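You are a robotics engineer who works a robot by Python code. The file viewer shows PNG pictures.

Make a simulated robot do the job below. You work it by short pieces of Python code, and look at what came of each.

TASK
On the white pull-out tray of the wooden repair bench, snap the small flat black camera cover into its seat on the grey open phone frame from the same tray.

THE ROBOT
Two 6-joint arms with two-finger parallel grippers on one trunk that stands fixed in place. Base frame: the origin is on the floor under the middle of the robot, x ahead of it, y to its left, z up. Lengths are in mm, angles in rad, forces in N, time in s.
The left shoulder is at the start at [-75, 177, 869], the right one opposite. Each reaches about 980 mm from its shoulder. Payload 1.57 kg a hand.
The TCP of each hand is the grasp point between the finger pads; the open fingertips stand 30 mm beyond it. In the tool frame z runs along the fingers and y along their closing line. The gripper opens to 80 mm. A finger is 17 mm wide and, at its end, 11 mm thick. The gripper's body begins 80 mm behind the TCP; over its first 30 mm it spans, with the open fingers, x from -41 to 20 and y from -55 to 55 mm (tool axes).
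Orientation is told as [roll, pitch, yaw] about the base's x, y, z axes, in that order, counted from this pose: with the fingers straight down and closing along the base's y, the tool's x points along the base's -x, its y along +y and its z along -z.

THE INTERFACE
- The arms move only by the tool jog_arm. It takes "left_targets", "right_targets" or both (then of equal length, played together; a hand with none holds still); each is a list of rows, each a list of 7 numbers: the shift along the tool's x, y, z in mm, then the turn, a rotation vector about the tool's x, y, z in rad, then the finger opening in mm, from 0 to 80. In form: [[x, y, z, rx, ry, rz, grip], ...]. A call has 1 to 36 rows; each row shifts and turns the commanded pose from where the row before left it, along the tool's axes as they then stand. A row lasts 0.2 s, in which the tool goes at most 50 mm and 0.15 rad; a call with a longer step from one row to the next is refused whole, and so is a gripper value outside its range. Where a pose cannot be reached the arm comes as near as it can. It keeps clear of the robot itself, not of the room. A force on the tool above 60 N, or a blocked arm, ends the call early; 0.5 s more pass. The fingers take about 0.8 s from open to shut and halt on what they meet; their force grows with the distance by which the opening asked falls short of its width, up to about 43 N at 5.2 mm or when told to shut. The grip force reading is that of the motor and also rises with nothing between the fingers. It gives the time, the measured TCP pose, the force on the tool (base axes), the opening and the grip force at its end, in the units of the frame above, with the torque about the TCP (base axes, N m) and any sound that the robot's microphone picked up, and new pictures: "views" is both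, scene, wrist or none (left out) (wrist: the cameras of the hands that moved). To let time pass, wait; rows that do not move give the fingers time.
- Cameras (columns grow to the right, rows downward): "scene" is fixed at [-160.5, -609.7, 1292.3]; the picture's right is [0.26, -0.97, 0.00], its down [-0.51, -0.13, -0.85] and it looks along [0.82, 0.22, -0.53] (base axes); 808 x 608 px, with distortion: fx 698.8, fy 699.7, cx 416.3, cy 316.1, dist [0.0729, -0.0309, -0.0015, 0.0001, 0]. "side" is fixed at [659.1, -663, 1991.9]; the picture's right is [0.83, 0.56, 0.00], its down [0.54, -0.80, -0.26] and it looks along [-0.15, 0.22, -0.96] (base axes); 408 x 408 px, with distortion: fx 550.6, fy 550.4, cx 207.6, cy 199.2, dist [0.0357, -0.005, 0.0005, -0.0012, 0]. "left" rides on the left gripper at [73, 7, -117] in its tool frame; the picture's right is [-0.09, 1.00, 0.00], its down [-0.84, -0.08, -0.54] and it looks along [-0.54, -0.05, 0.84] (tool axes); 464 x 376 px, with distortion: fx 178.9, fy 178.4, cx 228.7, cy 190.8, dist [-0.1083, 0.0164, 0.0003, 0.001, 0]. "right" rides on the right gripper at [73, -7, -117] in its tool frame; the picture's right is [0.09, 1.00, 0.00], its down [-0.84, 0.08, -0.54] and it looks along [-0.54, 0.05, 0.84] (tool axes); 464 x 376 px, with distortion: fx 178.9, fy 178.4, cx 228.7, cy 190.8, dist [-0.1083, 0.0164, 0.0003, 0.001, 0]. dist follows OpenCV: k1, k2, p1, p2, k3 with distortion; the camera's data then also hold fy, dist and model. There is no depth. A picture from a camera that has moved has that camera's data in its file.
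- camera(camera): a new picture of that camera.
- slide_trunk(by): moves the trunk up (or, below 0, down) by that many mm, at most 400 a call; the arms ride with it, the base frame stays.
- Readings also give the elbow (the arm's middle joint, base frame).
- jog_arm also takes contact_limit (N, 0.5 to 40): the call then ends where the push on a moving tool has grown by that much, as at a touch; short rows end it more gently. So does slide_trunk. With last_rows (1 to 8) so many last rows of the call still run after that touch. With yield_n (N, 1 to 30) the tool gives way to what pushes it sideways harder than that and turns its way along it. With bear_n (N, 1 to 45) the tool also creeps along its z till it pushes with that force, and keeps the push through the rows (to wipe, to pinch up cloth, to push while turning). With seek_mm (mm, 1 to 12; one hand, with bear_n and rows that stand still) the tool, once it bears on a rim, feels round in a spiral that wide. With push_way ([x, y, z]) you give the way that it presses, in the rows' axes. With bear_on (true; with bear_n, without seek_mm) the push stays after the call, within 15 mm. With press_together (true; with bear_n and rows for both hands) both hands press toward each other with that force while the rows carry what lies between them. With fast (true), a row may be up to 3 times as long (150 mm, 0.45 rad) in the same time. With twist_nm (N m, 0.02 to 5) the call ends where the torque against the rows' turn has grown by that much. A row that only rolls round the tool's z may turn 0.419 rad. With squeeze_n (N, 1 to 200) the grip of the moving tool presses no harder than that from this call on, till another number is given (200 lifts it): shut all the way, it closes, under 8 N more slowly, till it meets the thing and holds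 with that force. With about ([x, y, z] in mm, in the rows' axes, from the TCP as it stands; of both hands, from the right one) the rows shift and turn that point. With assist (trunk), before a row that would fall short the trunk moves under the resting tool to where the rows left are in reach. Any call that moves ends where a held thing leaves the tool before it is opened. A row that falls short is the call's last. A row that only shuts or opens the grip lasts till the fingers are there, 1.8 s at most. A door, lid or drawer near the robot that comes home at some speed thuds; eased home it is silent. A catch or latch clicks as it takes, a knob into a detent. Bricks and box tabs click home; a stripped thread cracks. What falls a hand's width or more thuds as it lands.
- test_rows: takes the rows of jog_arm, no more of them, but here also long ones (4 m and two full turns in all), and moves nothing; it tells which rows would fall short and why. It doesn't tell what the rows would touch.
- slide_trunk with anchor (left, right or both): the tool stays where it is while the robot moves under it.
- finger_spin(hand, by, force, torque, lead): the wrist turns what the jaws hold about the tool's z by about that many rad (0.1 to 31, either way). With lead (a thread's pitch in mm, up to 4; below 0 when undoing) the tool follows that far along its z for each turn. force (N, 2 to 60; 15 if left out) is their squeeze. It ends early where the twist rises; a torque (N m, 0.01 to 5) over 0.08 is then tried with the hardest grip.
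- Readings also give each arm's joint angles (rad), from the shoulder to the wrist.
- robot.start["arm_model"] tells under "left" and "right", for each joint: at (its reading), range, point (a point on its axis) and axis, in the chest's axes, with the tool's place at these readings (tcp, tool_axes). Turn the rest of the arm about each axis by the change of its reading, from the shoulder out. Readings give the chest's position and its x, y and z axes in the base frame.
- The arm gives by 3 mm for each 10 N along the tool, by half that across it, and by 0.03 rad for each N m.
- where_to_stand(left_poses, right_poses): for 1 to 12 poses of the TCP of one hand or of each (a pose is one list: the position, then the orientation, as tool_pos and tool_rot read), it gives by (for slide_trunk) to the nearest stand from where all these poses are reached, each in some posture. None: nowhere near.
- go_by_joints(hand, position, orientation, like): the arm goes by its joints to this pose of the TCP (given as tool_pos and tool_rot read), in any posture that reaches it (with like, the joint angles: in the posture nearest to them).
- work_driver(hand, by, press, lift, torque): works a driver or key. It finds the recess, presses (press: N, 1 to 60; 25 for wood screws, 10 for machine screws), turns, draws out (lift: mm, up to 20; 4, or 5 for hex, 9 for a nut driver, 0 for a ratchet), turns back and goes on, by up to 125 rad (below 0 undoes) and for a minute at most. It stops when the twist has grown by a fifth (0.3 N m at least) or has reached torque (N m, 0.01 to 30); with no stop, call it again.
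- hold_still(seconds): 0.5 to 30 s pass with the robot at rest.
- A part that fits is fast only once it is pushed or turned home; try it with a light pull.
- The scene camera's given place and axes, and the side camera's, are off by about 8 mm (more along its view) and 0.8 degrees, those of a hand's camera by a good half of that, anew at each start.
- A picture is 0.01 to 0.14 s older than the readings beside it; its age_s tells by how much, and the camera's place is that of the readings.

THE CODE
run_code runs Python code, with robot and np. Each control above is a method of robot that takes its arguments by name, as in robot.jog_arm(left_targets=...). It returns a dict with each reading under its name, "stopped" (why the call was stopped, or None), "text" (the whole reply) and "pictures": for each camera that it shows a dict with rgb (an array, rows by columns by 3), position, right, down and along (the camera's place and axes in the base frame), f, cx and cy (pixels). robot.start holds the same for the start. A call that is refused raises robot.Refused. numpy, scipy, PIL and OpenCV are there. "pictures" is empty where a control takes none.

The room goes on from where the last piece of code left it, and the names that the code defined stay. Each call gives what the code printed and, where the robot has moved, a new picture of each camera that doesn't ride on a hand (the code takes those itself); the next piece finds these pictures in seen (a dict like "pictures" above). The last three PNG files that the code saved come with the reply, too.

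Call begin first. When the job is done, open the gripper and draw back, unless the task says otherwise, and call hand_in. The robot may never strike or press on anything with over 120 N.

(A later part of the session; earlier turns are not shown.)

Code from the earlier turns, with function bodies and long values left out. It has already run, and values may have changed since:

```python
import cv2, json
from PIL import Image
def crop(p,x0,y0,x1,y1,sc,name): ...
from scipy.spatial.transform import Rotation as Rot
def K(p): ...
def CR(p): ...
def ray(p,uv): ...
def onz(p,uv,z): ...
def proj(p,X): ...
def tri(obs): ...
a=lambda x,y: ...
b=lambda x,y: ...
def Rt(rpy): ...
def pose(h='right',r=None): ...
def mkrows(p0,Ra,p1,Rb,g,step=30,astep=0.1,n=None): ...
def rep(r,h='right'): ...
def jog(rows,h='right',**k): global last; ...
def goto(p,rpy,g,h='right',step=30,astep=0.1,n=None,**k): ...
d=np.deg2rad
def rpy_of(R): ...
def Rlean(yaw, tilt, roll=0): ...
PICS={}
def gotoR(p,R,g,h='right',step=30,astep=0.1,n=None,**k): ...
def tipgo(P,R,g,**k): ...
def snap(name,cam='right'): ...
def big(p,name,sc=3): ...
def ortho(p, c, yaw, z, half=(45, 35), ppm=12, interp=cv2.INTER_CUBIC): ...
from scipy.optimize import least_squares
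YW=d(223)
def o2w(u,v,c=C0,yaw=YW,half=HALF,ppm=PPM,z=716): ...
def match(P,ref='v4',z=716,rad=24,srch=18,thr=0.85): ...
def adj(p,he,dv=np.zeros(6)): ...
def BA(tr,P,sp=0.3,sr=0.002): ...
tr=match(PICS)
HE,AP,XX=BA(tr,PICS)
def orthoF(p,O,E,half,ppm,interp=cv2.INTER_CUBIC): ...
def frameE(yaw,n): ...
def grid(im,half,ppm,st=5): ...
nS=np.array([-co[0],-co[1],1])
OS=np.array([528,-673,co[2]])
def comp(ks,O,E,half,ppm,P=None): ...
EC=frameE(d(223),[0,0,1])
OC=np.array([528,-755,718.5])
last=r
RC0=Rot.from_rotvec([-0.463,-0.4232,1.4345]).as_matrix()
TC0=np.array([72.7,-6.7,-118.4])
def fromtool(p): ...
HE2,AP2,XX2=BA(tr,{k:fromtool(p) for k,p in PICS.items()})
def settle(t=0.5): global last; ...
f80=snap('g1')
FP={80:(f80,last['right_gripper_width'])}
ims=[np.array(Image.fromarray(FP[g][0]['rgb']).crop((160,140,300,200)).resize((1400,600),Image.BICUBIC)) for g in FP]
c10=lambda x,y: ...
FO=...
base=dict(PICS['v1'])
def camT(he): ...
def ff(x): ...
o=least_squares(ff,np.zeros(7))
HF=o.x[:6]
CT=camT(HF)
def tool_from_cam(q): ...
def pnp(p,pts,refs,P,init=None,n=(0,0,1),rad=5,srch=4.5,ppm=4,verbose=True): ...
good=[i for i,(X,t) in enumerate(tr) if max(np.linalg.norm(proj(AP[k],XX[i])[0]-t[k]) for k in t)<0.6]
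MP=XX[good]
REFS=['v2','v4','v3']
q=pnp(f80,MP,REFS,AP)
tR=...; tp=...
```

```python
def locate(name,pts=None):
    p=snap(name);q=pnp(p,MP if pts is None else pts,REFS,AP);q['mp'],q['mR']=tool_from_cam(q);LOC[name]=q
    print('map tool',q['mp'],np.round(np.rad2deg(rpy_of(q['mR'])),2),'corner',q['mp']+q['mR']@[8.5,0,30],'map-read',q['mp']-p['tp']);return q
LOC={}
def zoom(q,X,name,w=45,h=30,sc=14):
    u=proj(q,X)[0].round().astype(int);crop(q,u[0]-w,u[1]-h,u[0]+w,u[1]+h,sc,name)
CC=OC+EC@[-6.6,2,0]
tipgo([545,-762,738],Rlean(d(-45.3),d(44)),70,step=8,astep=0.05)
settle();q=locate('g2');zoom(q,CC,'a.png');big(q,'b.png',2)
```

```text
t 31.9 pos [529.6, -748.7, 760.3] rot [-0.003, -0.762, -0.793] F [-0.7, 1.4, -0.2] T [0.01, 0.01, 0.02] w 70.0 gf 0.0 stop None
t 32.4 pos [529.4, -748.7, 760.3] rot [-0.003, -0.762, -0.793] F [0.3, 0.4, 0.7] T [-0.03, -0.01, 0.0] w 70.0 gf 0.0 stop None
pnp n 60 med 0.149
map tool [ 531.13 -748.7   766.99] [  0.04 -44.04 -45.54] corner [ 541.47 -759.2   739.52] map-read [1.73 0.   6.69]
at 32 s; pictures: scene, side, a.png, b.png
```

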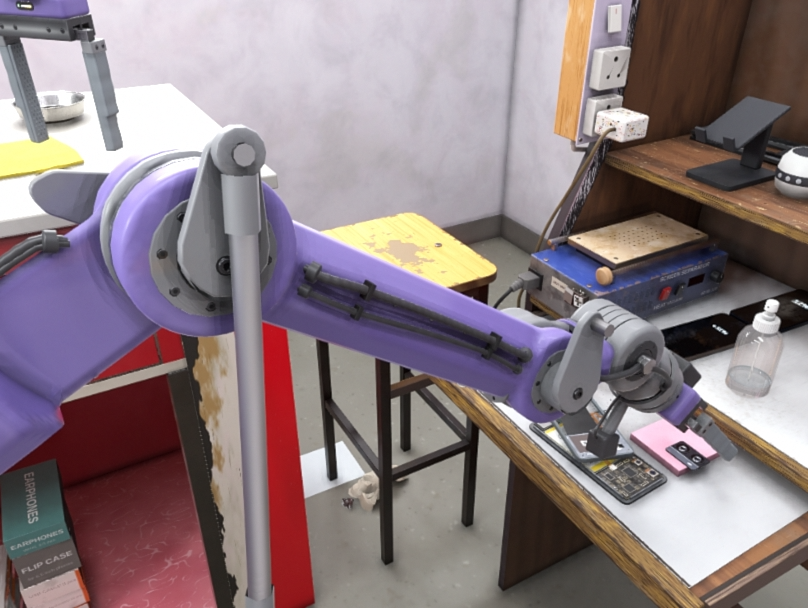

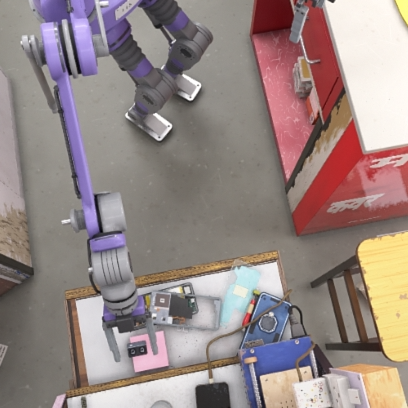

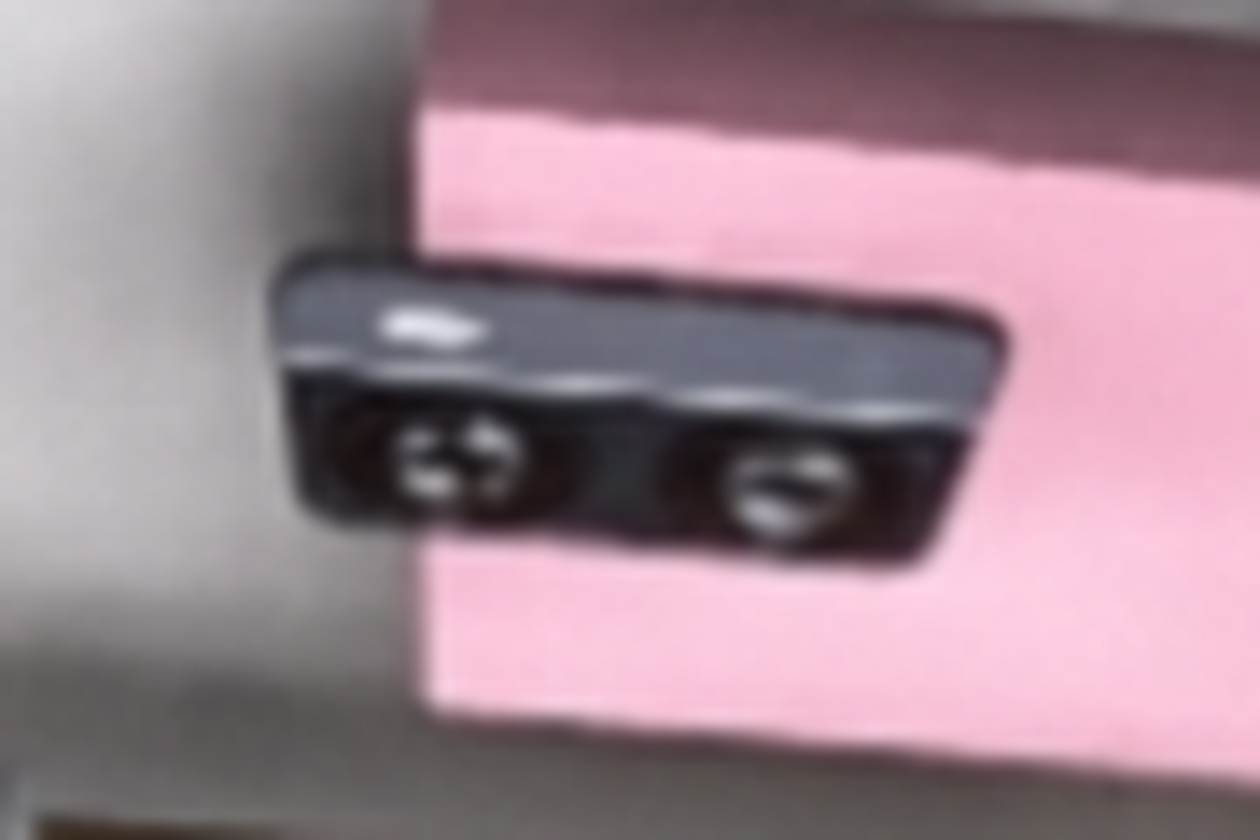

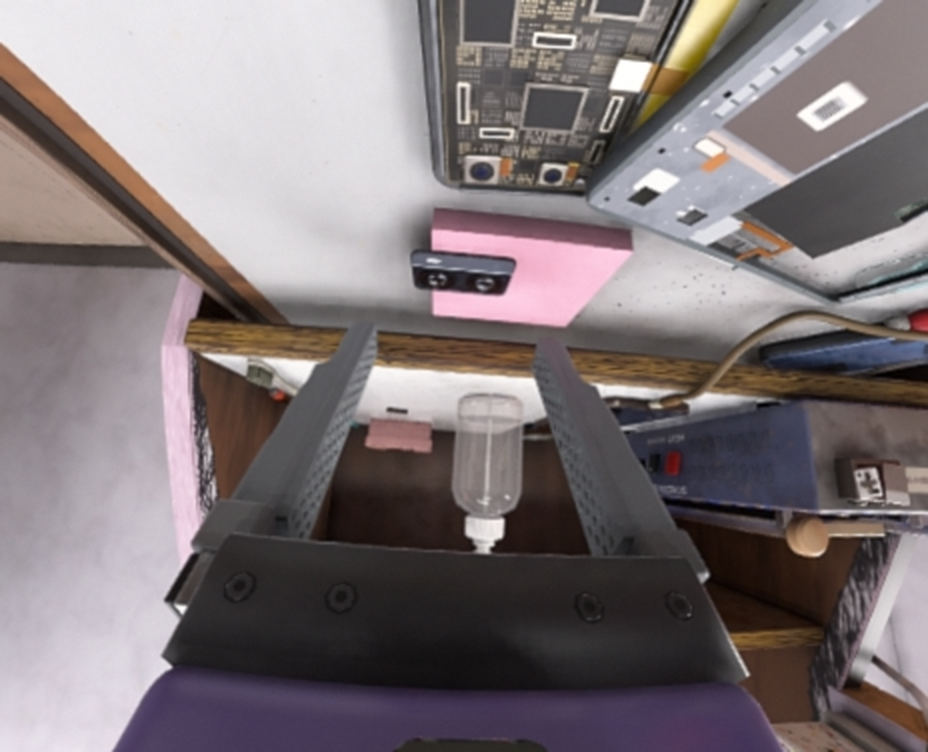

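```python
ALL=dict(AP);ALL['g2']=LOC['g2'];ALL['g1']=pnp(f80,MP,REFS,AP)
EC=frameE(d(224.7),[0,0,1]);OC=np.array([528,-755,718.5])+frameE(d(223),[0,0,1])@[-6.6,6.55,0];print('lens mid',OC)
def prof(q,x0,x1,y0,y1,z,ppm=20):
    im=orthoF(q,np.array([*(OC+EC@[(x0+x1)/2,(y0+y1)/2,0])[:2],z]),EC,((x1-x0)/2,(y1-y0)/2),ppm).astype(float)
    return y1-np.arange(im.shape[0])/ppm,im.mean(1)
from scipy.ndimage import gaussian_filter1d as gf
def edge(name,x0,x1,y0,y1,z,sign,ch=0,ks=None):
    A=[];B=[]
    for k in ks or ALL:
        q=ALL[k];y,pr=prof(q,x0,x1,y0,y1,z);g=-np.gradient(gf(pr[:,ch],4))*sign
        i=np.argmax(g[8:-8])+8;w=np.clip(g-g[i]*.5,0,None)*(abs(np.arange(len(g))-i)<40);ye=(w*y).sum()/w.sum()
        c=EC.T@(q['position']-[*OC[:2],0]);sl=(ye-c[1])/(c[2]-z)
        A.append([1,sl]);B.append(ye)
    A=np.array(A);B=np.array(B);co=np.linalg.lstsq(A,B,rcond=None)[0]
    print(name,'y %.2f z %.2f'%(co[0],z+co[1]),'res',A@co-B,'sl',A[:,1])
ks=['v1','v2','v3','v4','v5','v6','v7','g1','g2']
edge('pad front top',-45,10,-38,-28,716,1,ks=ks)
edge('pad front bottom',-25,10,-38,-28,706,-1,ch=1,ks=ks)
edge('pad back',-30,10,37,48,716,-1,ks=['v1','v2','v3','v5','g1','g2'])
edge('cover front low',-16,10,-25,-16,717,-1,ks=ks)
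edge('cover front up',-16,10,-22,-16,718,1,ch=2,ks=ks)
edge('cover black start',-16,16,-12,-5,719.5,-1,ch=2,ks=ks)
edge('cover back',-16,10,5,15,719,1,ks=ks)
```

```text
pnp n 70 med 0.088
lens mid [ 537.29 -755.29  718.5 ]
pad front top y -32.09 z 716.85 res [-0.23  0.05  0.04  0.14  0.06  0.06 -0.   -0.09 -0.02] sl [0.79 0.78 0.98 0.9  0.93 0.68 0.77 0.91 1.35]
pad front bottom y -31.75 z 707.12 res [ 0.01  0.02  0.07  0.11 -0.03  0.   -0.24  0.12 -0.06] sl [0.75 0.73 0.91 0.85 0.87 0.64 0.74 0.85 1.21]
pad back y 43.10 z 716.97 res [-0.14  0.37  0.01 -0.23 -0.04  0.02] sl [1.18 1.32 1.62 1.44 1.54 2.29]
cover front low y -19.13 z 716.93 res [ 0.02 -0.07 -0.23  0.17  0.13  0.13 -0.2   0.02  0.03] sl [0.85 0.88 1.09 0.98 1.02 0.76 0.84 1.02 1.51]
cover front up y -16.16 z 716.80 res [-0.32  0.41  0.08 -0.2  -0.22  0.17 -0.46  0.64 -0.1 ] sl [0.87 0.89 1.12 1.   1.04 0.77 0.85 1.04 1.55]
cover black start y -8.71 z 718.91 res [-0.09  0.32 -0.08  0.    0.16  0.11 -0.4  -0.   -0.02] sl [0.92 0.96 1.2  1.06 1.1  0.83 0.89 1.13 1.69]
cover back y 9.78 z 718.99 res [ 0.1  -0.26 -0.08  0.1   0.07 -0.06  0.08  0.07 -0.  ] sl [1.01 1.1  1.36 1.19 1.23 0.95 0.98 1.28 1.92]
at 32 s; pictures: none, as the robot has not moved
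```

```python
CORN=np.array([8.5,0,30.])
def rel(dp,g,dR=None,about=CORN,step=8,astep=0.05,n=None,pad=0,**k):
    # shift the point 'about' by dp (base axes) and turn by dR (base axes) round it
    p0,Ra=pose();Rb=Ra if dR is None else dR@Ra
    p1=p0+Ra@about+np.array(dp,float)-Rb@about
    return jog(mkrows(p0,Ra,p1,Rb,g,step,astep,n)+[[0,0,0,0,0,0,g]]*pad,**k)
def servo(q,Pt,Rt_,g,about=CORN,**k):
    dp=np.array(Pt)-(q['mp']+q['mR']@about);dR=Rt_@q['mR'].T
    print('move',dp,np.rad2deg(Rot.from_matrix(dR).as_rotvec()));return rel(dp,g,dR,about,pad=2,**k)
RG=Rlean(d(-45.3),d(30.5));PG=OC+EC@[0,-3.5,0];PG[2]=716.9
servo(LOC['g2'],PG+[0,0,14],RG,52);q=locate('g3')
servo(q,PG+[0,0,5],RG,52,step=3);q=locate('g4');print(EC.T@(q['mp']+q['mR']@CORN-PG));zoom(q,CC,'a.png')
```

```text
move [-6.64  6.4  -8.62] [9.62 9.52 0.21]
t 33.9 pos [528.8, -746.4, 755.4] rot [-0.003, -0.529, -0.789] F [0.0, 0.1, -0.2] T [0.02, -0.01, -0.02] w 52.3 gf 0.1 stop None
pnp n 68 med 0.085
map tool [ 530.15 -746.59  761.16] [ -0.05 -30.61 -45.49] corner [ 535.71 -752.29  731.01] map-read [ 1.35 -0.19  5.76]
move [-0.88 -0.51 -9.11] [0.11 0.05 0.21]
t 35.2 pos [527.6, -747.6, 744.7] rot [0.0, -0.528, -0.784] F [-0.2, 0.2, 0.3] T [0.02, 0.03, -0.03] w 52.3 gf 0.2 stop None
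pnp n 66 med 0.115
map tool [ 528.57 -747.34  751.92] [ -0.02 -30.66 -44.99] corner [ 534.21 -752.99  721.78] map-read [0.97 0.26 7.22]
[ 0.58 -0.3   4.88]
at 35 s; pictures: scene, side, a.png
```

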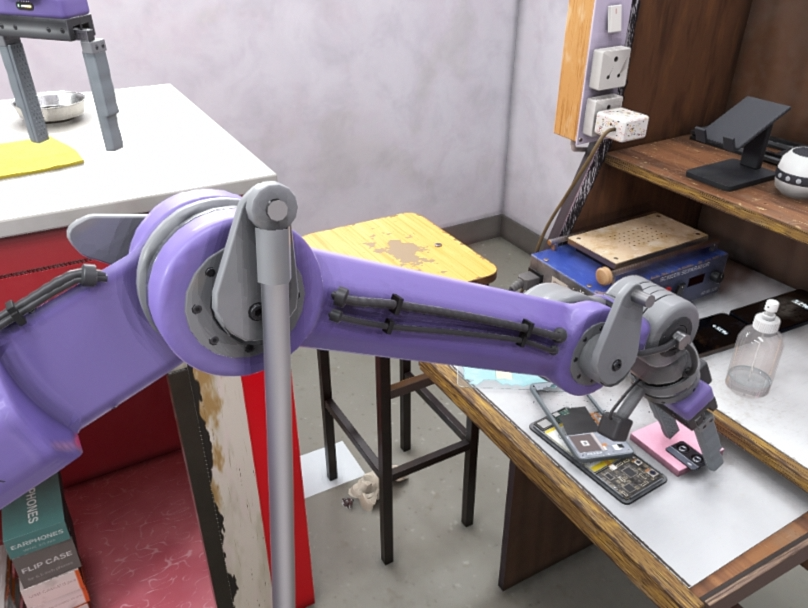

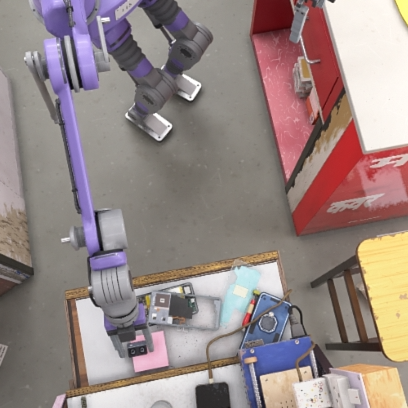

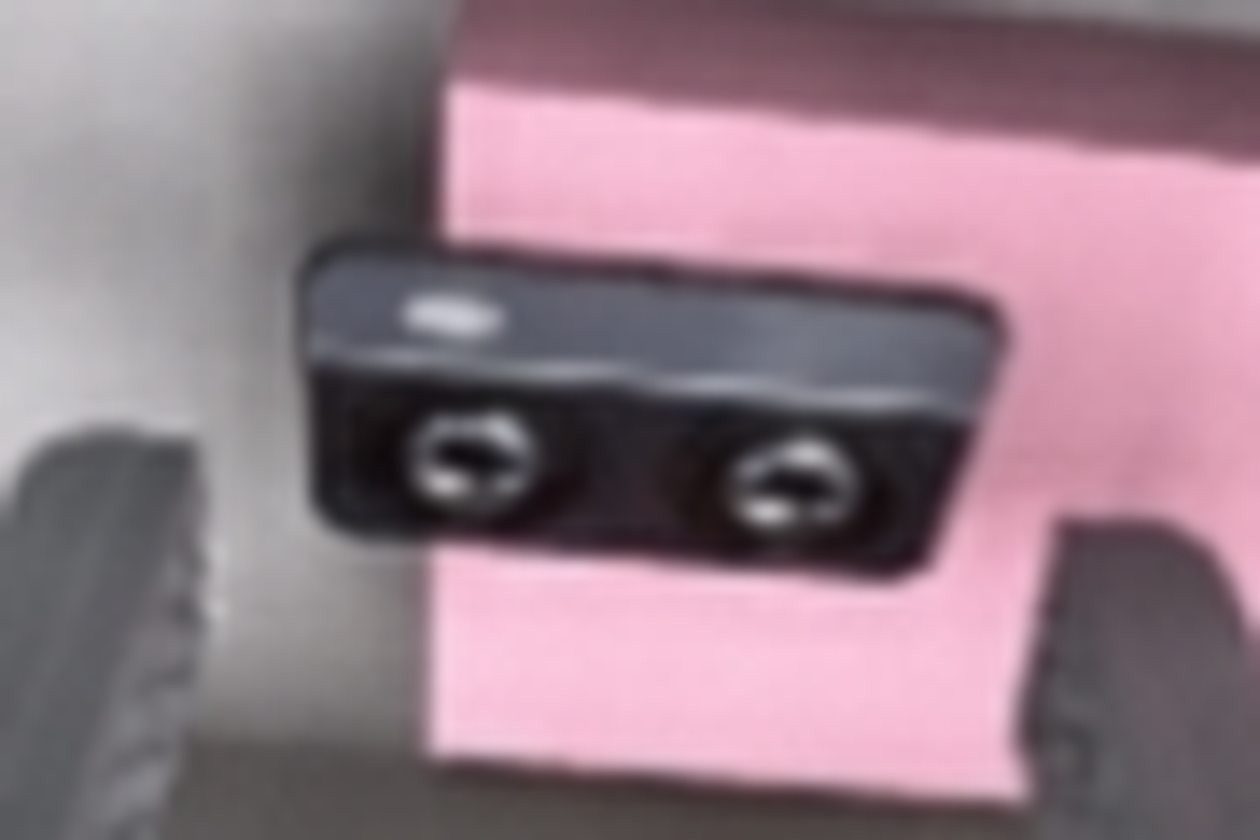

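```python
servo(q,PG+[0,0,2.5],RG,52,step=1);q=locate('g5');print(EC.T@(q['mp']+q['mR']@CORN-PG))
r=rel([0,0,-5],52,n=25,contact_limit=1.5);print(r['text'])
settle(1);q=locate('g6');print(EC.T@(q['mp']+q['mR']@CORN-PG));zoom(q,CC,'a.png')
```

```text
move [ 0.62  0.19 -2.38] [ 0.13  0.11 -0.3 ]
t 36.3 pos [527.2, -746.2, 742.9] rot [-0.001, -0.525, -0.789] F [0.3, -0.7, 0.2] T [-0.02, -0.01, 0.03] w 52.3 gf 0.1 stop None
pnp n 66 med 0.109
map tool [ 528.86 -747.27  749.79] [  0.14 -30.38 -45.34] corner [ 534.43 -752.8   719.61] map-read [ 1.66 -1.07  6.89]
[ 0.28 -0.29  2.71]
t 40.4 pos [528.2, -747.6, 739.7] rot [-0.001, -0.525, -0.791] F [-0.8, -0.7, -0.3] T [-0.03, 0.02, 0.01] w 52.3 gf 0.1 stop stopped in row 18 (right hand): the force on the tool changed by as much as was asked; the commanded pose now lies on the row's line, as far along as the tool got
time_s: 40.4
left_tool_pos: [478.4, -52.5, 1071.0]
left_tool_rot: [0.001, 0.0, 0.0]
left_wrist_force: [0.5, 1.1, 0.2]
left_wrist_torque: [-0.01, -0.02, 0.01]
left_gripper_width: 80.1
left_grip_force: 0.0
left_joint angles: [-0.443, 0.393, 0.0, 1.274, -0.07, 1.424, 0.449]
left_elbow: [107.5, 119.7, 1260.3]
right_tool_pos: [528.2, -747.6, 739.7]
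right_tool_rot: [-0.001, -0.525, -0.791]
right_wrist_force: [-0.8, -0.7, -0.3]
right_wrist_torque: [-0.03, 0.02, 0.01]
right_gripper_width: 52.3
right_grip_force: 0.1
right_joint angles: [0.764, 1.126, 0.0, 1.887, 0.101, 0.93, 0.023]
right_elbow: [178.2, -391.9, 1072.0]
right joints allow a turn about the tool's z of: [2.967, -2.967]
trunk travel left (down, up): [-249.0, 79.0]
chest position: [-93.3, 0.6, 968.6]
chest axes: [[0.987, 0.0, -0.1608], [0.0, 1.0, 0.0], [0.1608, 0.0, 0.987]]
stopped in row 18 (right hand): the force on the tool changed by as much as was asked; the commanded pose now lies on the row's line, as far along as the tool got
t 41.4 pos [528.2, -747.6, 739.7] rot [-0.001, -0.525, -0.791] F [-0.2, 0.6, -0.6] T [-0.01, 0.03, -0.02] w 52.3 gf 0.0 stop None
pnp n 64 med 0.112
map tool [ 530.05 -747.37  746.52] [  0.12 -30.32 -45.34] corner [ 535.58 -752.88  716.33] map-read [1.85 0.23 6.82]
[-0.48  0.58 -0.57]
at 41 s; pictures: scene, side, a.png
```

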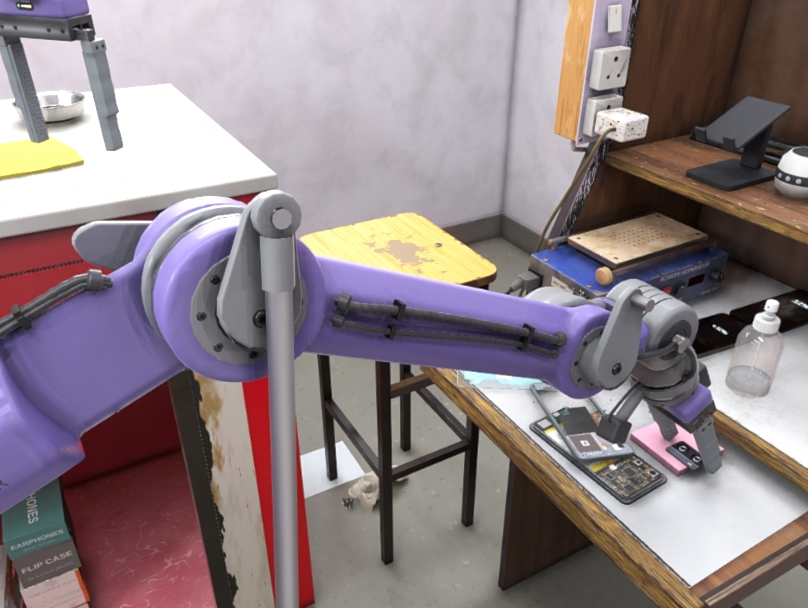

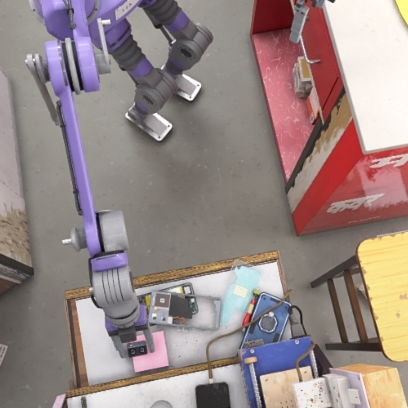

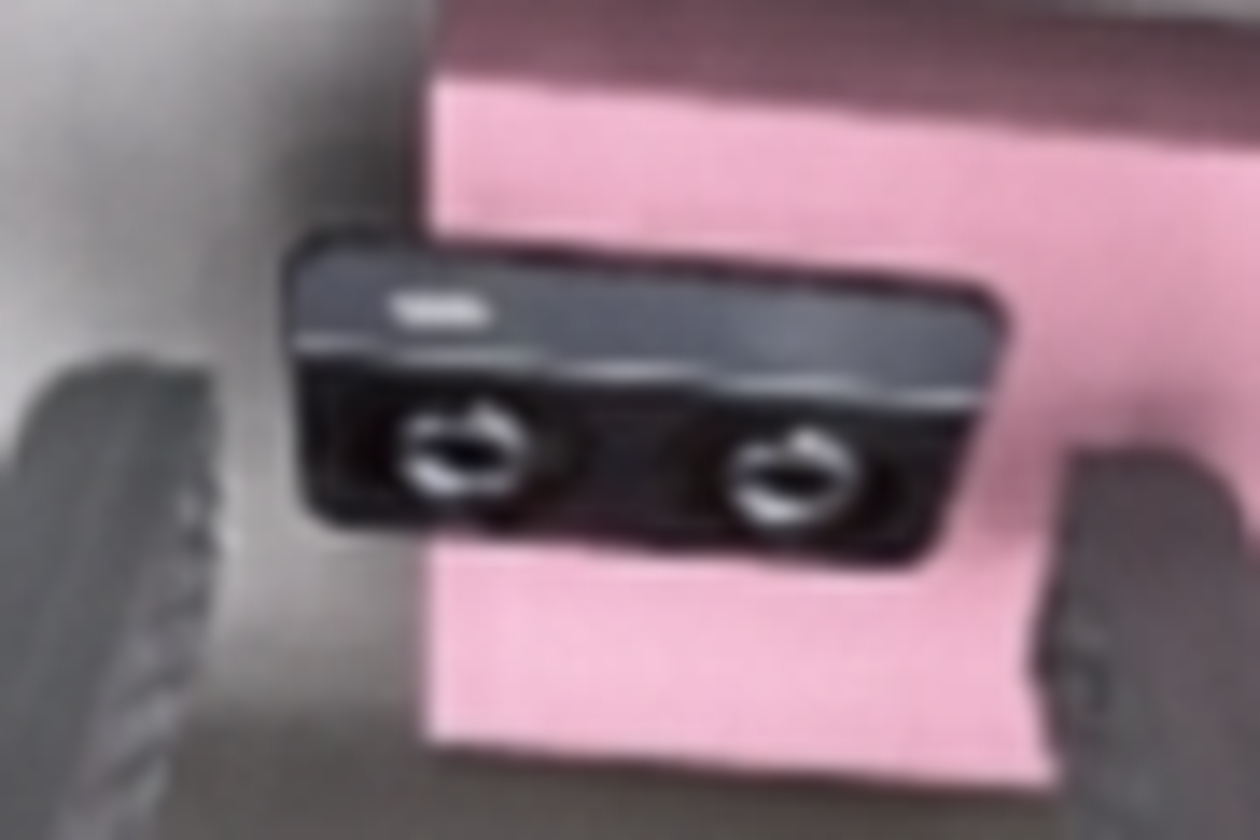

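```python
r=jog([[0,0,0,0,0,0,w] for w in (49,47,45,44)],squeeze_n=15)
r=jog([[0,0,0,0,0,0,0]]*3,squeeze_n=15)
settle(1);q=locate('g7');print(EC.T@(q['mp']+q['mR']@CORN-PG));zoom(q,CC,'a.png')
```

```text
t 43.0 pos [528.2, -747.6, 739.7] rot [-0.001, -0.525, -0.789] F [0.3, -0.3, 0.7] T [-0.01, -0.01, -0.01] w 49.1 gf 0.0 stop None
t 44.0 pos [528.2, -747.6, 739.8] rot [-0.001, -0.525, -0.789] F [-0.8, 0.3, 0.4] T [0.03, 0.0, -0.03] w 41.9 gf 12.2 stop None
t 45.0 pos [528.3, -747.6, 739.8] rot [-0.001, -0.525, -0.789] F [-0.3, -0.7, -0.6] T [-0.01, -0.07, -0.03] w 41.9 gf 12.8 stop None
pnp n 63 med 0.119
map tool [ 530.04 -747.35  746.65] [  0.06 -30.31 -45.33] corner [ 535.55 -752.88  716.46] map-read [1.74 0.25 6.85]
[-0.45  0.56 -0.44]
at 45 s; pictures: scene, side, a.png
```

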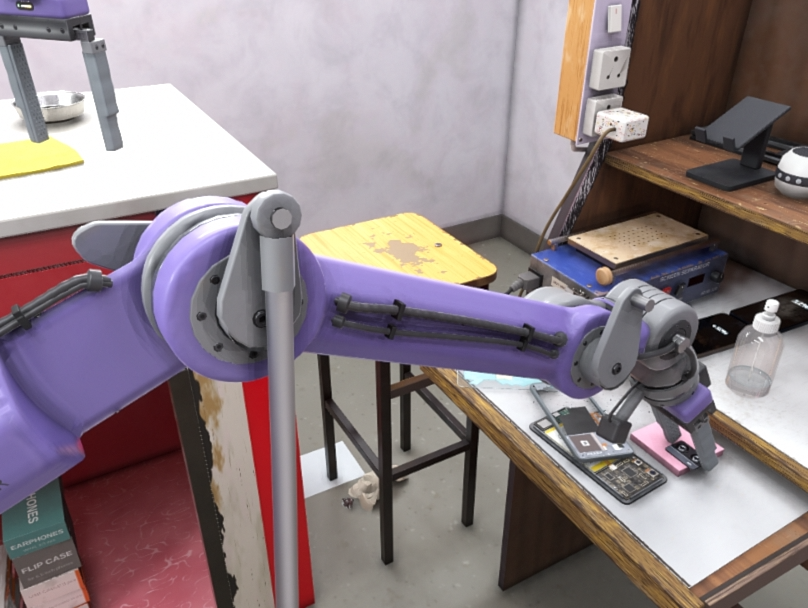

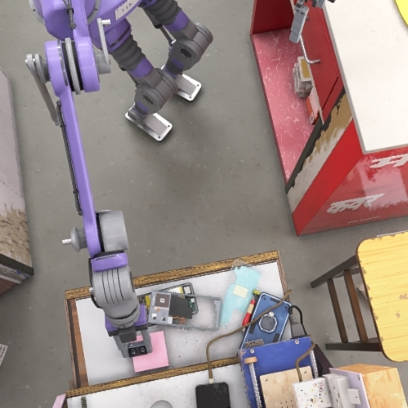

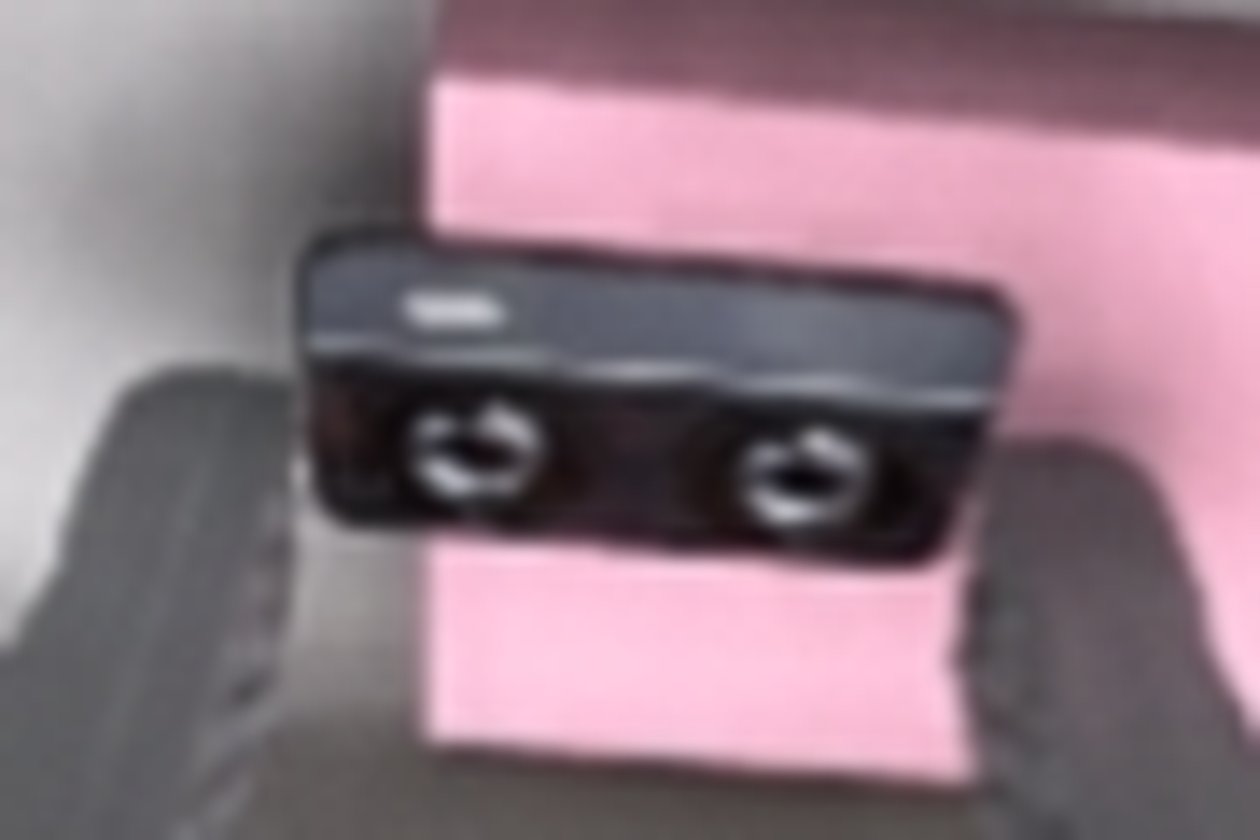

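```python
def ecc(A,B,mode=cv2.MOTION_EUCLIDEAN,mask=None):
    g=lambda x:cv2.GaussianBlur(x.astype('f4').mean(2),(0,0),3)
    W=np.eye(2,3,dtype='f4');cc,W=cv2.findTransformECC(g(A),g(B),W,mode,(3,200,1e-7),mask,1);return cc,W
OCz=np.array([*OC[:2],719.3]);Oc2=OCz+EC@[0,-4,0]
def covshift(qa,qb,Oa,Ea,Ob,Eb,mode=cv2.MOTION_EUCLIDEAN):
    A=orthoF(qa,Oa+Ea@[0,-3,0],Ea,(18,10.5),10);B=orthoF(qb,Ob+Eb@[0,-3,0],Eb,(18,10.5),10)
    cc,W=ecc(A,B,mode);c=np.array([180,75.]);dl=W@[*c,1]-c
    print('cc %.3f shift x %.2f y %.2f rot %.2f'%(cc,dl[0]/10,-dl[1]/10,-np.rad2deg(np.arctan2(W[1,0],W[0,0]))),W[:,:2].round(3).tolist());return np.array([dl[0]/10,-dl[1]/10,-np.arctan2(W[1,0],W[0,0])])
sh=covshift(LOC['g6'],LOC['g7'],OCz,EC,OCz,EC)
q7=LOC['g7']
Oh=OCz+EC@[sh[0],sh[1],0];Eh=EC@Rot.from_euler('z',sh[2]).as_matrix()
OT=q7['mR'].T@(Oh-q7['mp']);ET=q7['mR'].T@Eh;print(OT,ET)
def held(q): return q['mp']+q['mR']@OT,q['mR']@ET
rel([0,0,6],0,n=6);rel([0,0,12],0,n=4,pad=2)
q=locate('h1');covshift(q7,q,*held(q7),*held(q),cv2.MOTION_AFFINE);zoom(q,held(q)[0],'a.png')
Image.fromarray(grid(orthoF(q,*held(q),(30,25),20),(30,25),20)).save('b.png')
```

```text
cc 0.991 shift x -0.74 y 0.05 rot -0.08 [[1.0, -0.0010000000474974513], [0.0010000000474974513, 1.0]]
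[ 4.48  0.29 29.05] [[ 0.   -0.86 -0.5 ]
 [-1.   -0.    0.  ]
 [-0.    0.5  -0.86]]
t 46.6 pos [529.1, -746.6, 746.4] rot [-0.001, -0.525, -0.789] F [0.1, 0.5, -0.3] T [0.0, 0.0, 0.02] w 41.9 gf 13.1 stop None
t 47.8 pos [529.0, -745.9, 758.3] rot [-0.001, -0.525, -0.789] F [0.3, -0.7, 0.8] T [0.02, 0.0, 0.04] w 41.9 gf 12.5 stop None
pnp n 58 med 0.107
map tool [ 529.7  -747.22  764.81] [  0.09 -30.3  -45.33] corner [ 535.22 -752.73  734.62] map-read [ 0.7  -1.32  6.51]
cc 0.992 shift x -0.01 y -0.04 rot -0.04 [[1.0010000467300415, 0.004000000189989805], [0.0010000000474974513, 0.9959999918937683]]
at 48 s; pictures: scene, side, a.png, b.png
```

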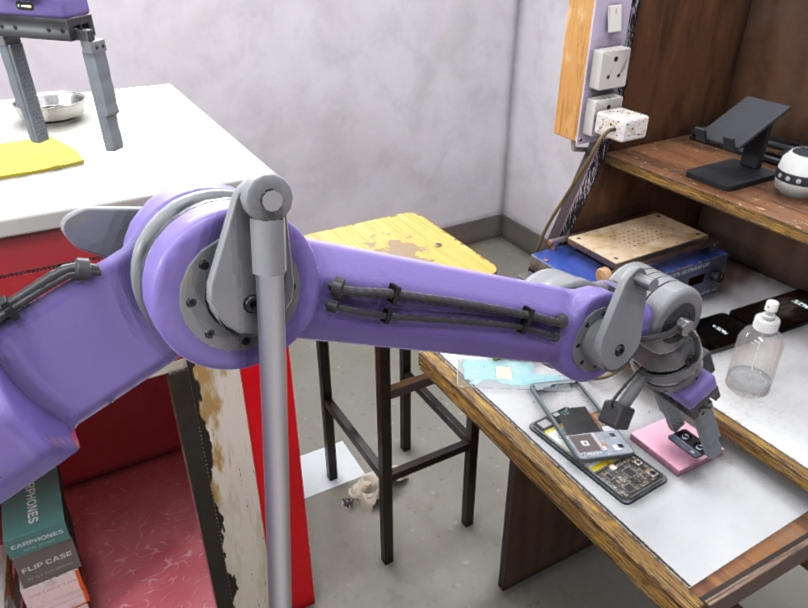

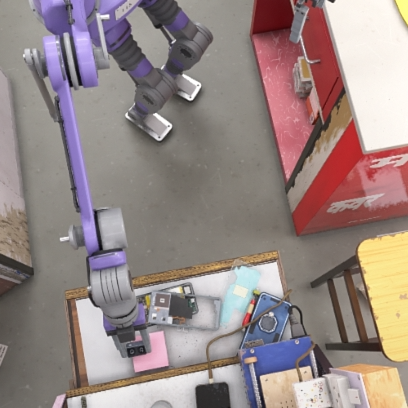

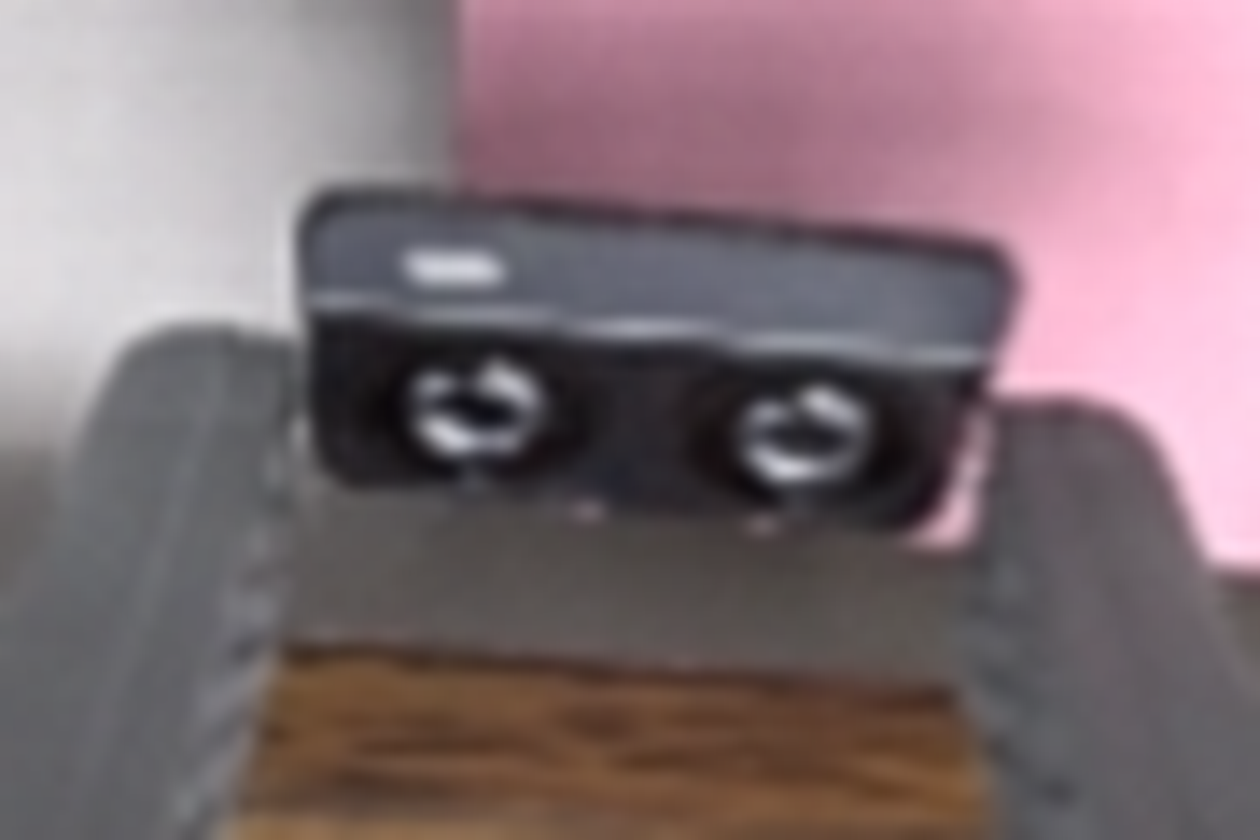

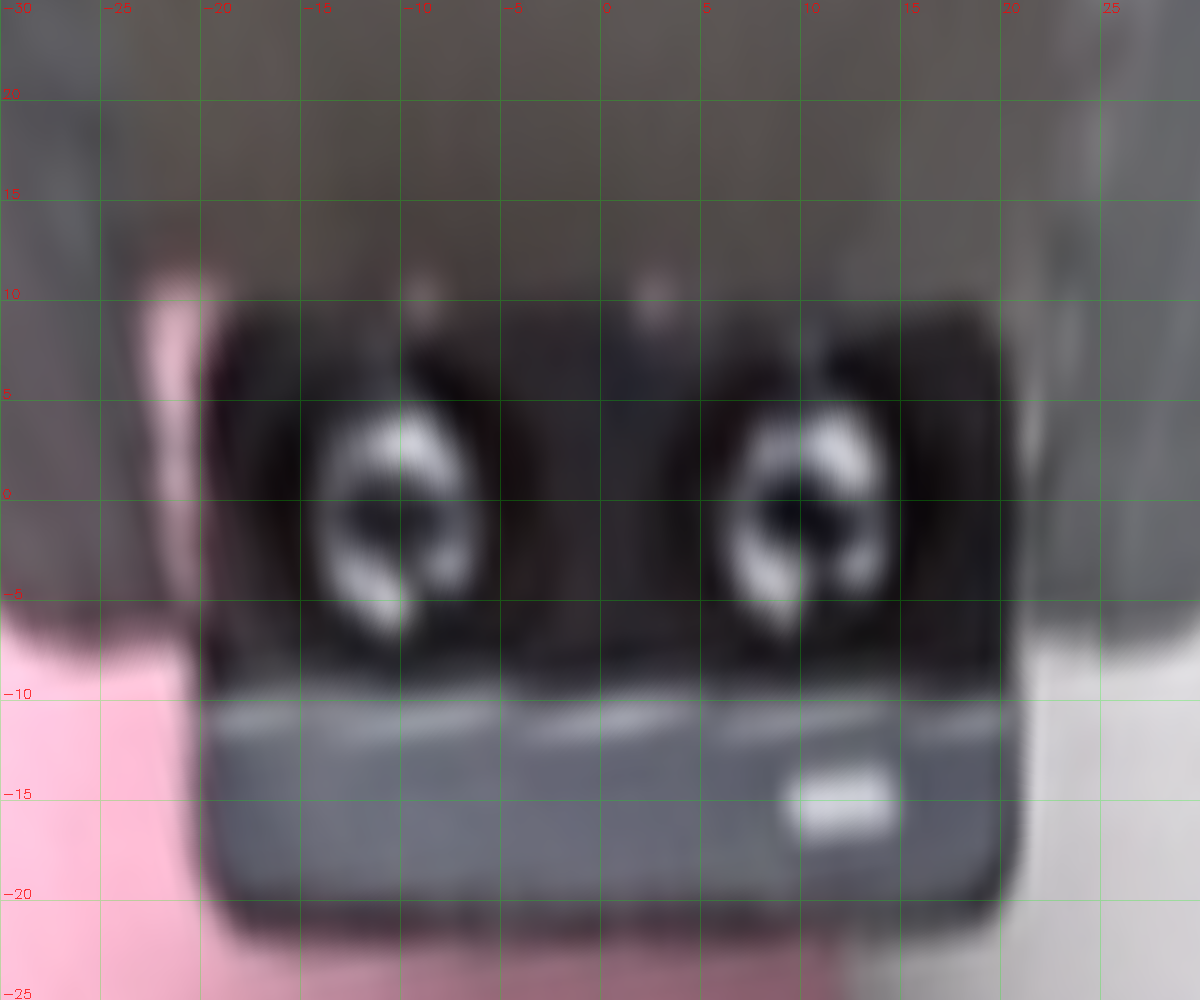

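```python
for k in ('g3','g4','g5','g6'): ALL[k]=LOC[k]
ks=['v1','v2','v3','v4','v5','v6','v7','v8','g1','g2','g3','g4','g5','g6']
def ringfit(q,O,E):
    im=orthoF(q,O,E,(7,8),10).astype(float).mean(2);H,W=im.shape
    u,v=np.meshgrid((np.arange(W)-W/2)/10,(H/2-np.arange(H))/10)
    def f(x):
        a=np.arctan2(v-x[1],u-x[0]);r=np.hypot(u-x[0],v-x[1]);sg=np.hypot(x[3]*np.cos(a),x[4]*np.sin(a))
        G=np.exp(-.5*((r-x[2])/sg)**2);B=np.stack([np.ones_like(G),G]+[G*fn(m*a) for m in (1,2) for fn in (np.cos,np.sin)],-1).reshape(-1,6)
        return B@np.linalg.lstsq(B,im.ravel(),rcond=None)[0]-im.ravel()
    return least_squares(f,[0,-.5,3.3,1,1.5]).x
for sx in (-10.4,10.4):
    obs=[]
    for k in ks:
        O=OCz+EC@[sx,0,0];x=ringfit(ALL[k],O,EC);obs.append((ALL[k],proj(ALL[k],O+EC@[x[0],x[1],0])[0]))
    X,res=tri(obs);print(EC.T@(X-OCz),res)
# seat
ES=frameE(d(207.9),nS);OS2=OS+frameE(d(209),nS)@[-8.05,3.85,0];print(OS2)
Image.fromarray(grid(comp(['v2','v3','v4','v5','v6','g1','g3','g4'],OS2,ES,(32,26),20,ALL),(32,26),20)).save('a.png')
ims=[orthoF(ALL[k],OS2,ES,(32,26),10,cv2.INTER_LANCZOS4) for k in ('v3','v5','v6','g2','g4','g6')]
Image.fromarray(np.vstack([np.hstack(ims[:3]),np.hstack(ims[3:])])).save('b.png')
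```

```text
[-10.52  -1.07  -0.01] [0.39, 0.29, 0.3, 0.13, 0.16, 0.21, 0.47, 0.36, 0.28, 0.38, 0.28, 0.4, 0.35, 0.21]
[10.18 -1.26  0.29] [0.15, 0.11, 0.11, 0.4, 0.35, 0.38, 0.08, 0.28, 0.05, 0.22, 0.11, 0.17, 0.07, 0.12]
[ 536.89 -672.47  719.46]
at 48 s; pictures: a.png, b.png
```

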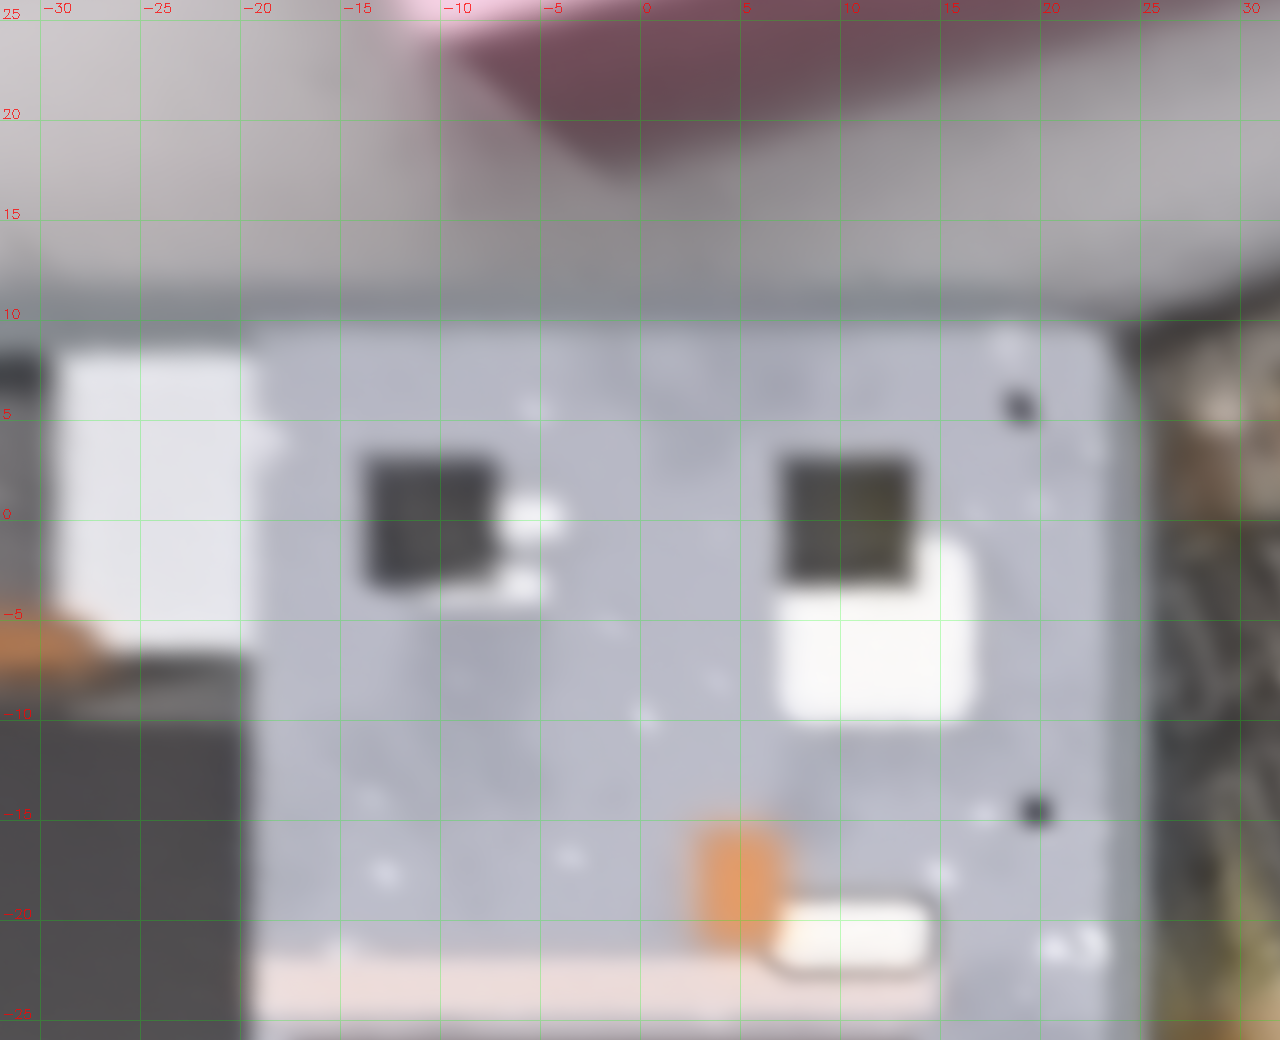

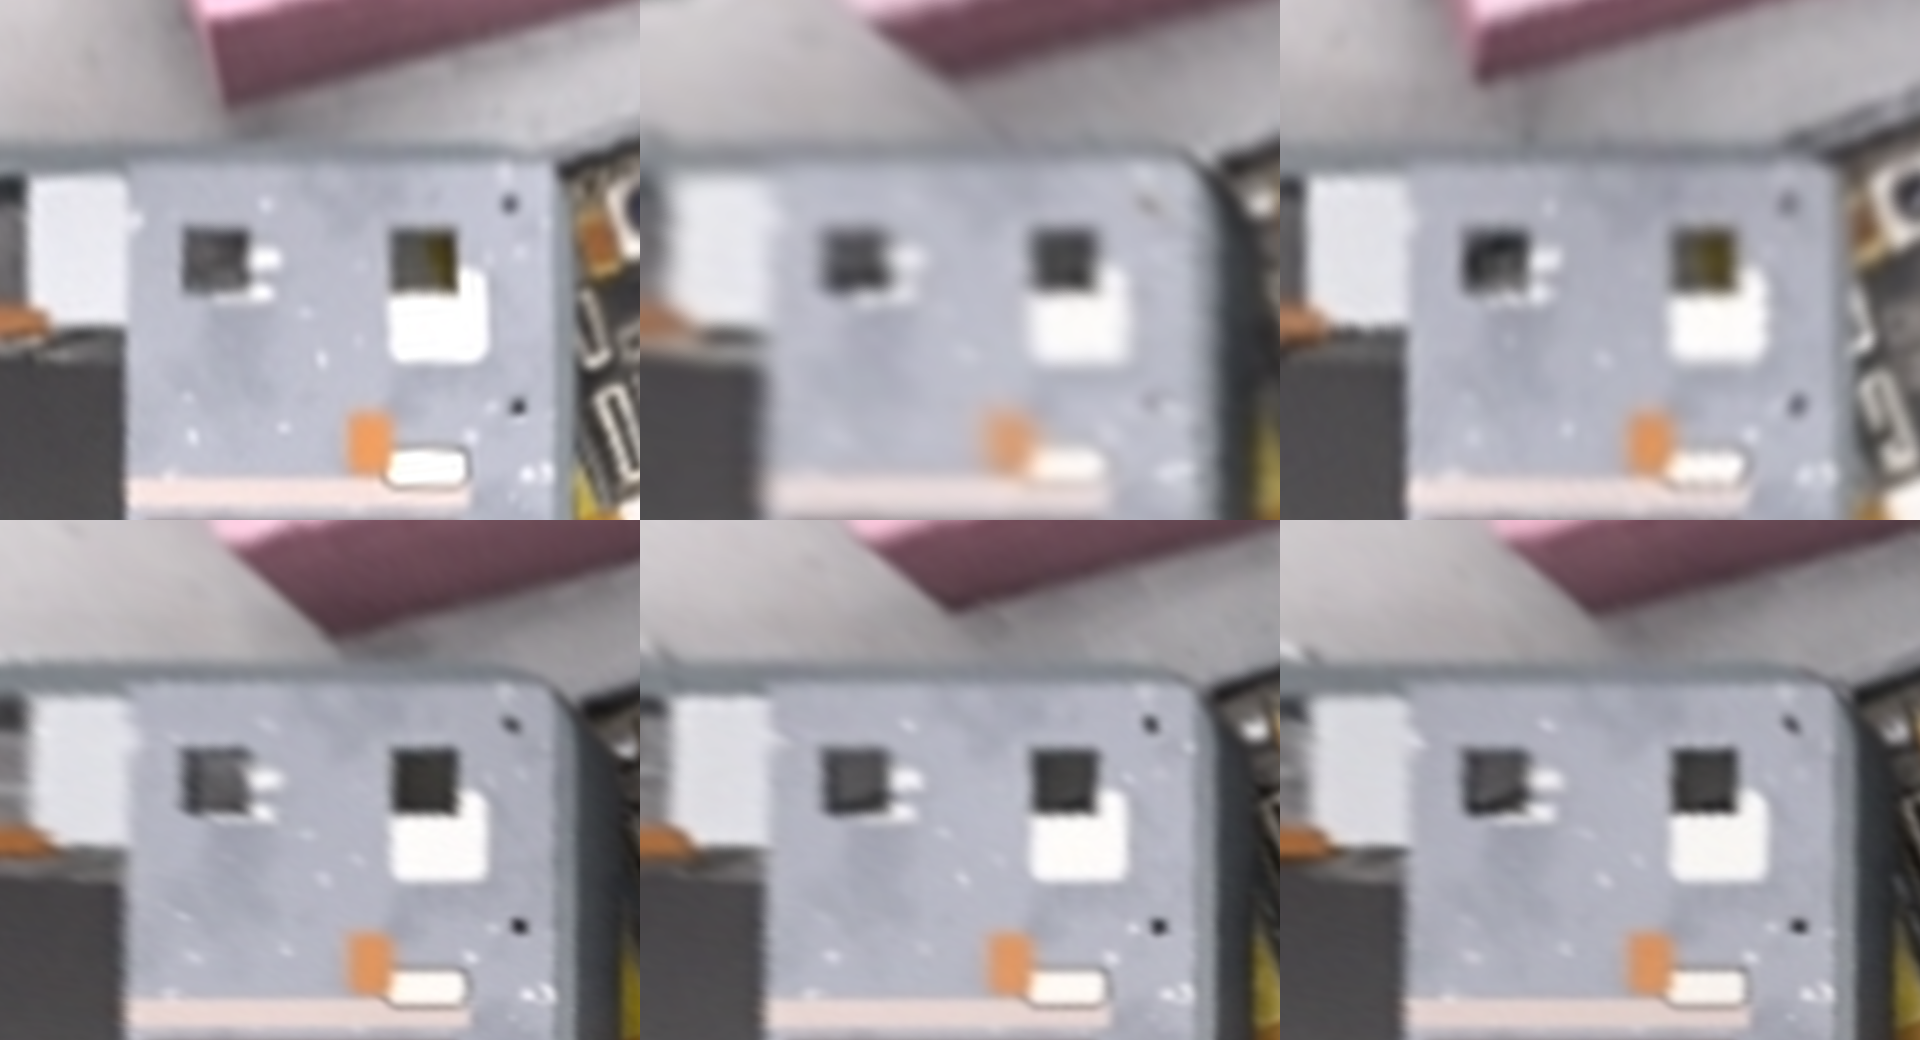

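```python
LT=OT+ET@[-0.17,-1.17,-2.4]      # underside of the cover below the lens midpoint, tool frame
ET2=ET@Rot.from_euler('z',d(-0.25)).as_matrix()
RS=ES@ET2.T;print(np.rad2deg(rpy_of(RS)))
SEAT=OS2+ES@[0,-0.07,0]
cl=(MP-OCz)@EC;MP2=MP[~((abs(cl[:,0])<27)&(cl[:,1]>-26)&(cl[:,1]<16))];print(len(MP),len(MP2));MP=MP2
def err(q):
    e=ES.T@(q['mp']+q['mR']@LT-SEAT);a_=np.rad2deg(Rot.from_matrix(ES.T@q['mR']@ET2).as_rotvec());print('cover in seat axes',e,'deg',a_);return e,a_
servo(LOC['h1'],SEAT+ES[:,2]*18,RS,0,about=LT,step=8,astep=0.03);q=locate('h2');err(q)
servo(q,SEAT+ES[:,2]*5,RS,0,about=LT,step=3);q=locate('h3');err(q)
covshift(q7,q,*held(q7),*held(q),cv2.MOTION_AFFINE);zoom(q,held(q)[0],'a.png',60,45,10);big(q,'b.png',2)
```

```text
[ -2.99 -27.87 -60.38]
79 66
move [ 1.14 81.04  2.36] [  0.31   3.62 -16.55]
t 50.5 pos [533.3, -664.4, 760.8] rot [-0.054, -0.485, -1.054] F [0.2, -0.6, 0.7] T [-0.01, 0.03, -0.01] w 41.9 gf 12.9 stop None
pnp n 49 med 0.088
map tool [ 534.86 -666.34  767.16] [ -3.09 -28.37 -60.51] corner [ 536.78 -673.01  736.76] map-read [ 1.56 -1.94  6.36]
cover in seat axes [ 0.71  1.59 17.72] deg [ 0.49 -0.07 -0.2 ]
move [ -0.89   1.93 -12.66] [0.48 0.17 0.18]
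t 52.0 pos [533.2, -662.8, 747.8] rot [-0.052, -0.477, -1.053] F [0.3, 0.3, -0.2] T [-0.02, 0.02, 0.01] w 41.9 gf 12.6 stop None
pnp n 39 med 0.118
map tool [ 533.43 -664.43  754.63] [ -2.85 -27.71 -60.54] corner [ 535.28 -670.74  724.15] map-read [ 0.23 -1.63  6.83]
cover in seat axes [ 0.37 -0.58  5.  ] deg [-0.18  0.12 -0.08]
cc 0.973 shift x -0.07 y 0.02 rot 0.10 [[1.0, 0.035999998450279236], [-0.0020000000949949026, 0.9919999837875366]]
at 52 s; pictures: scene, side, a.png, b.png
```

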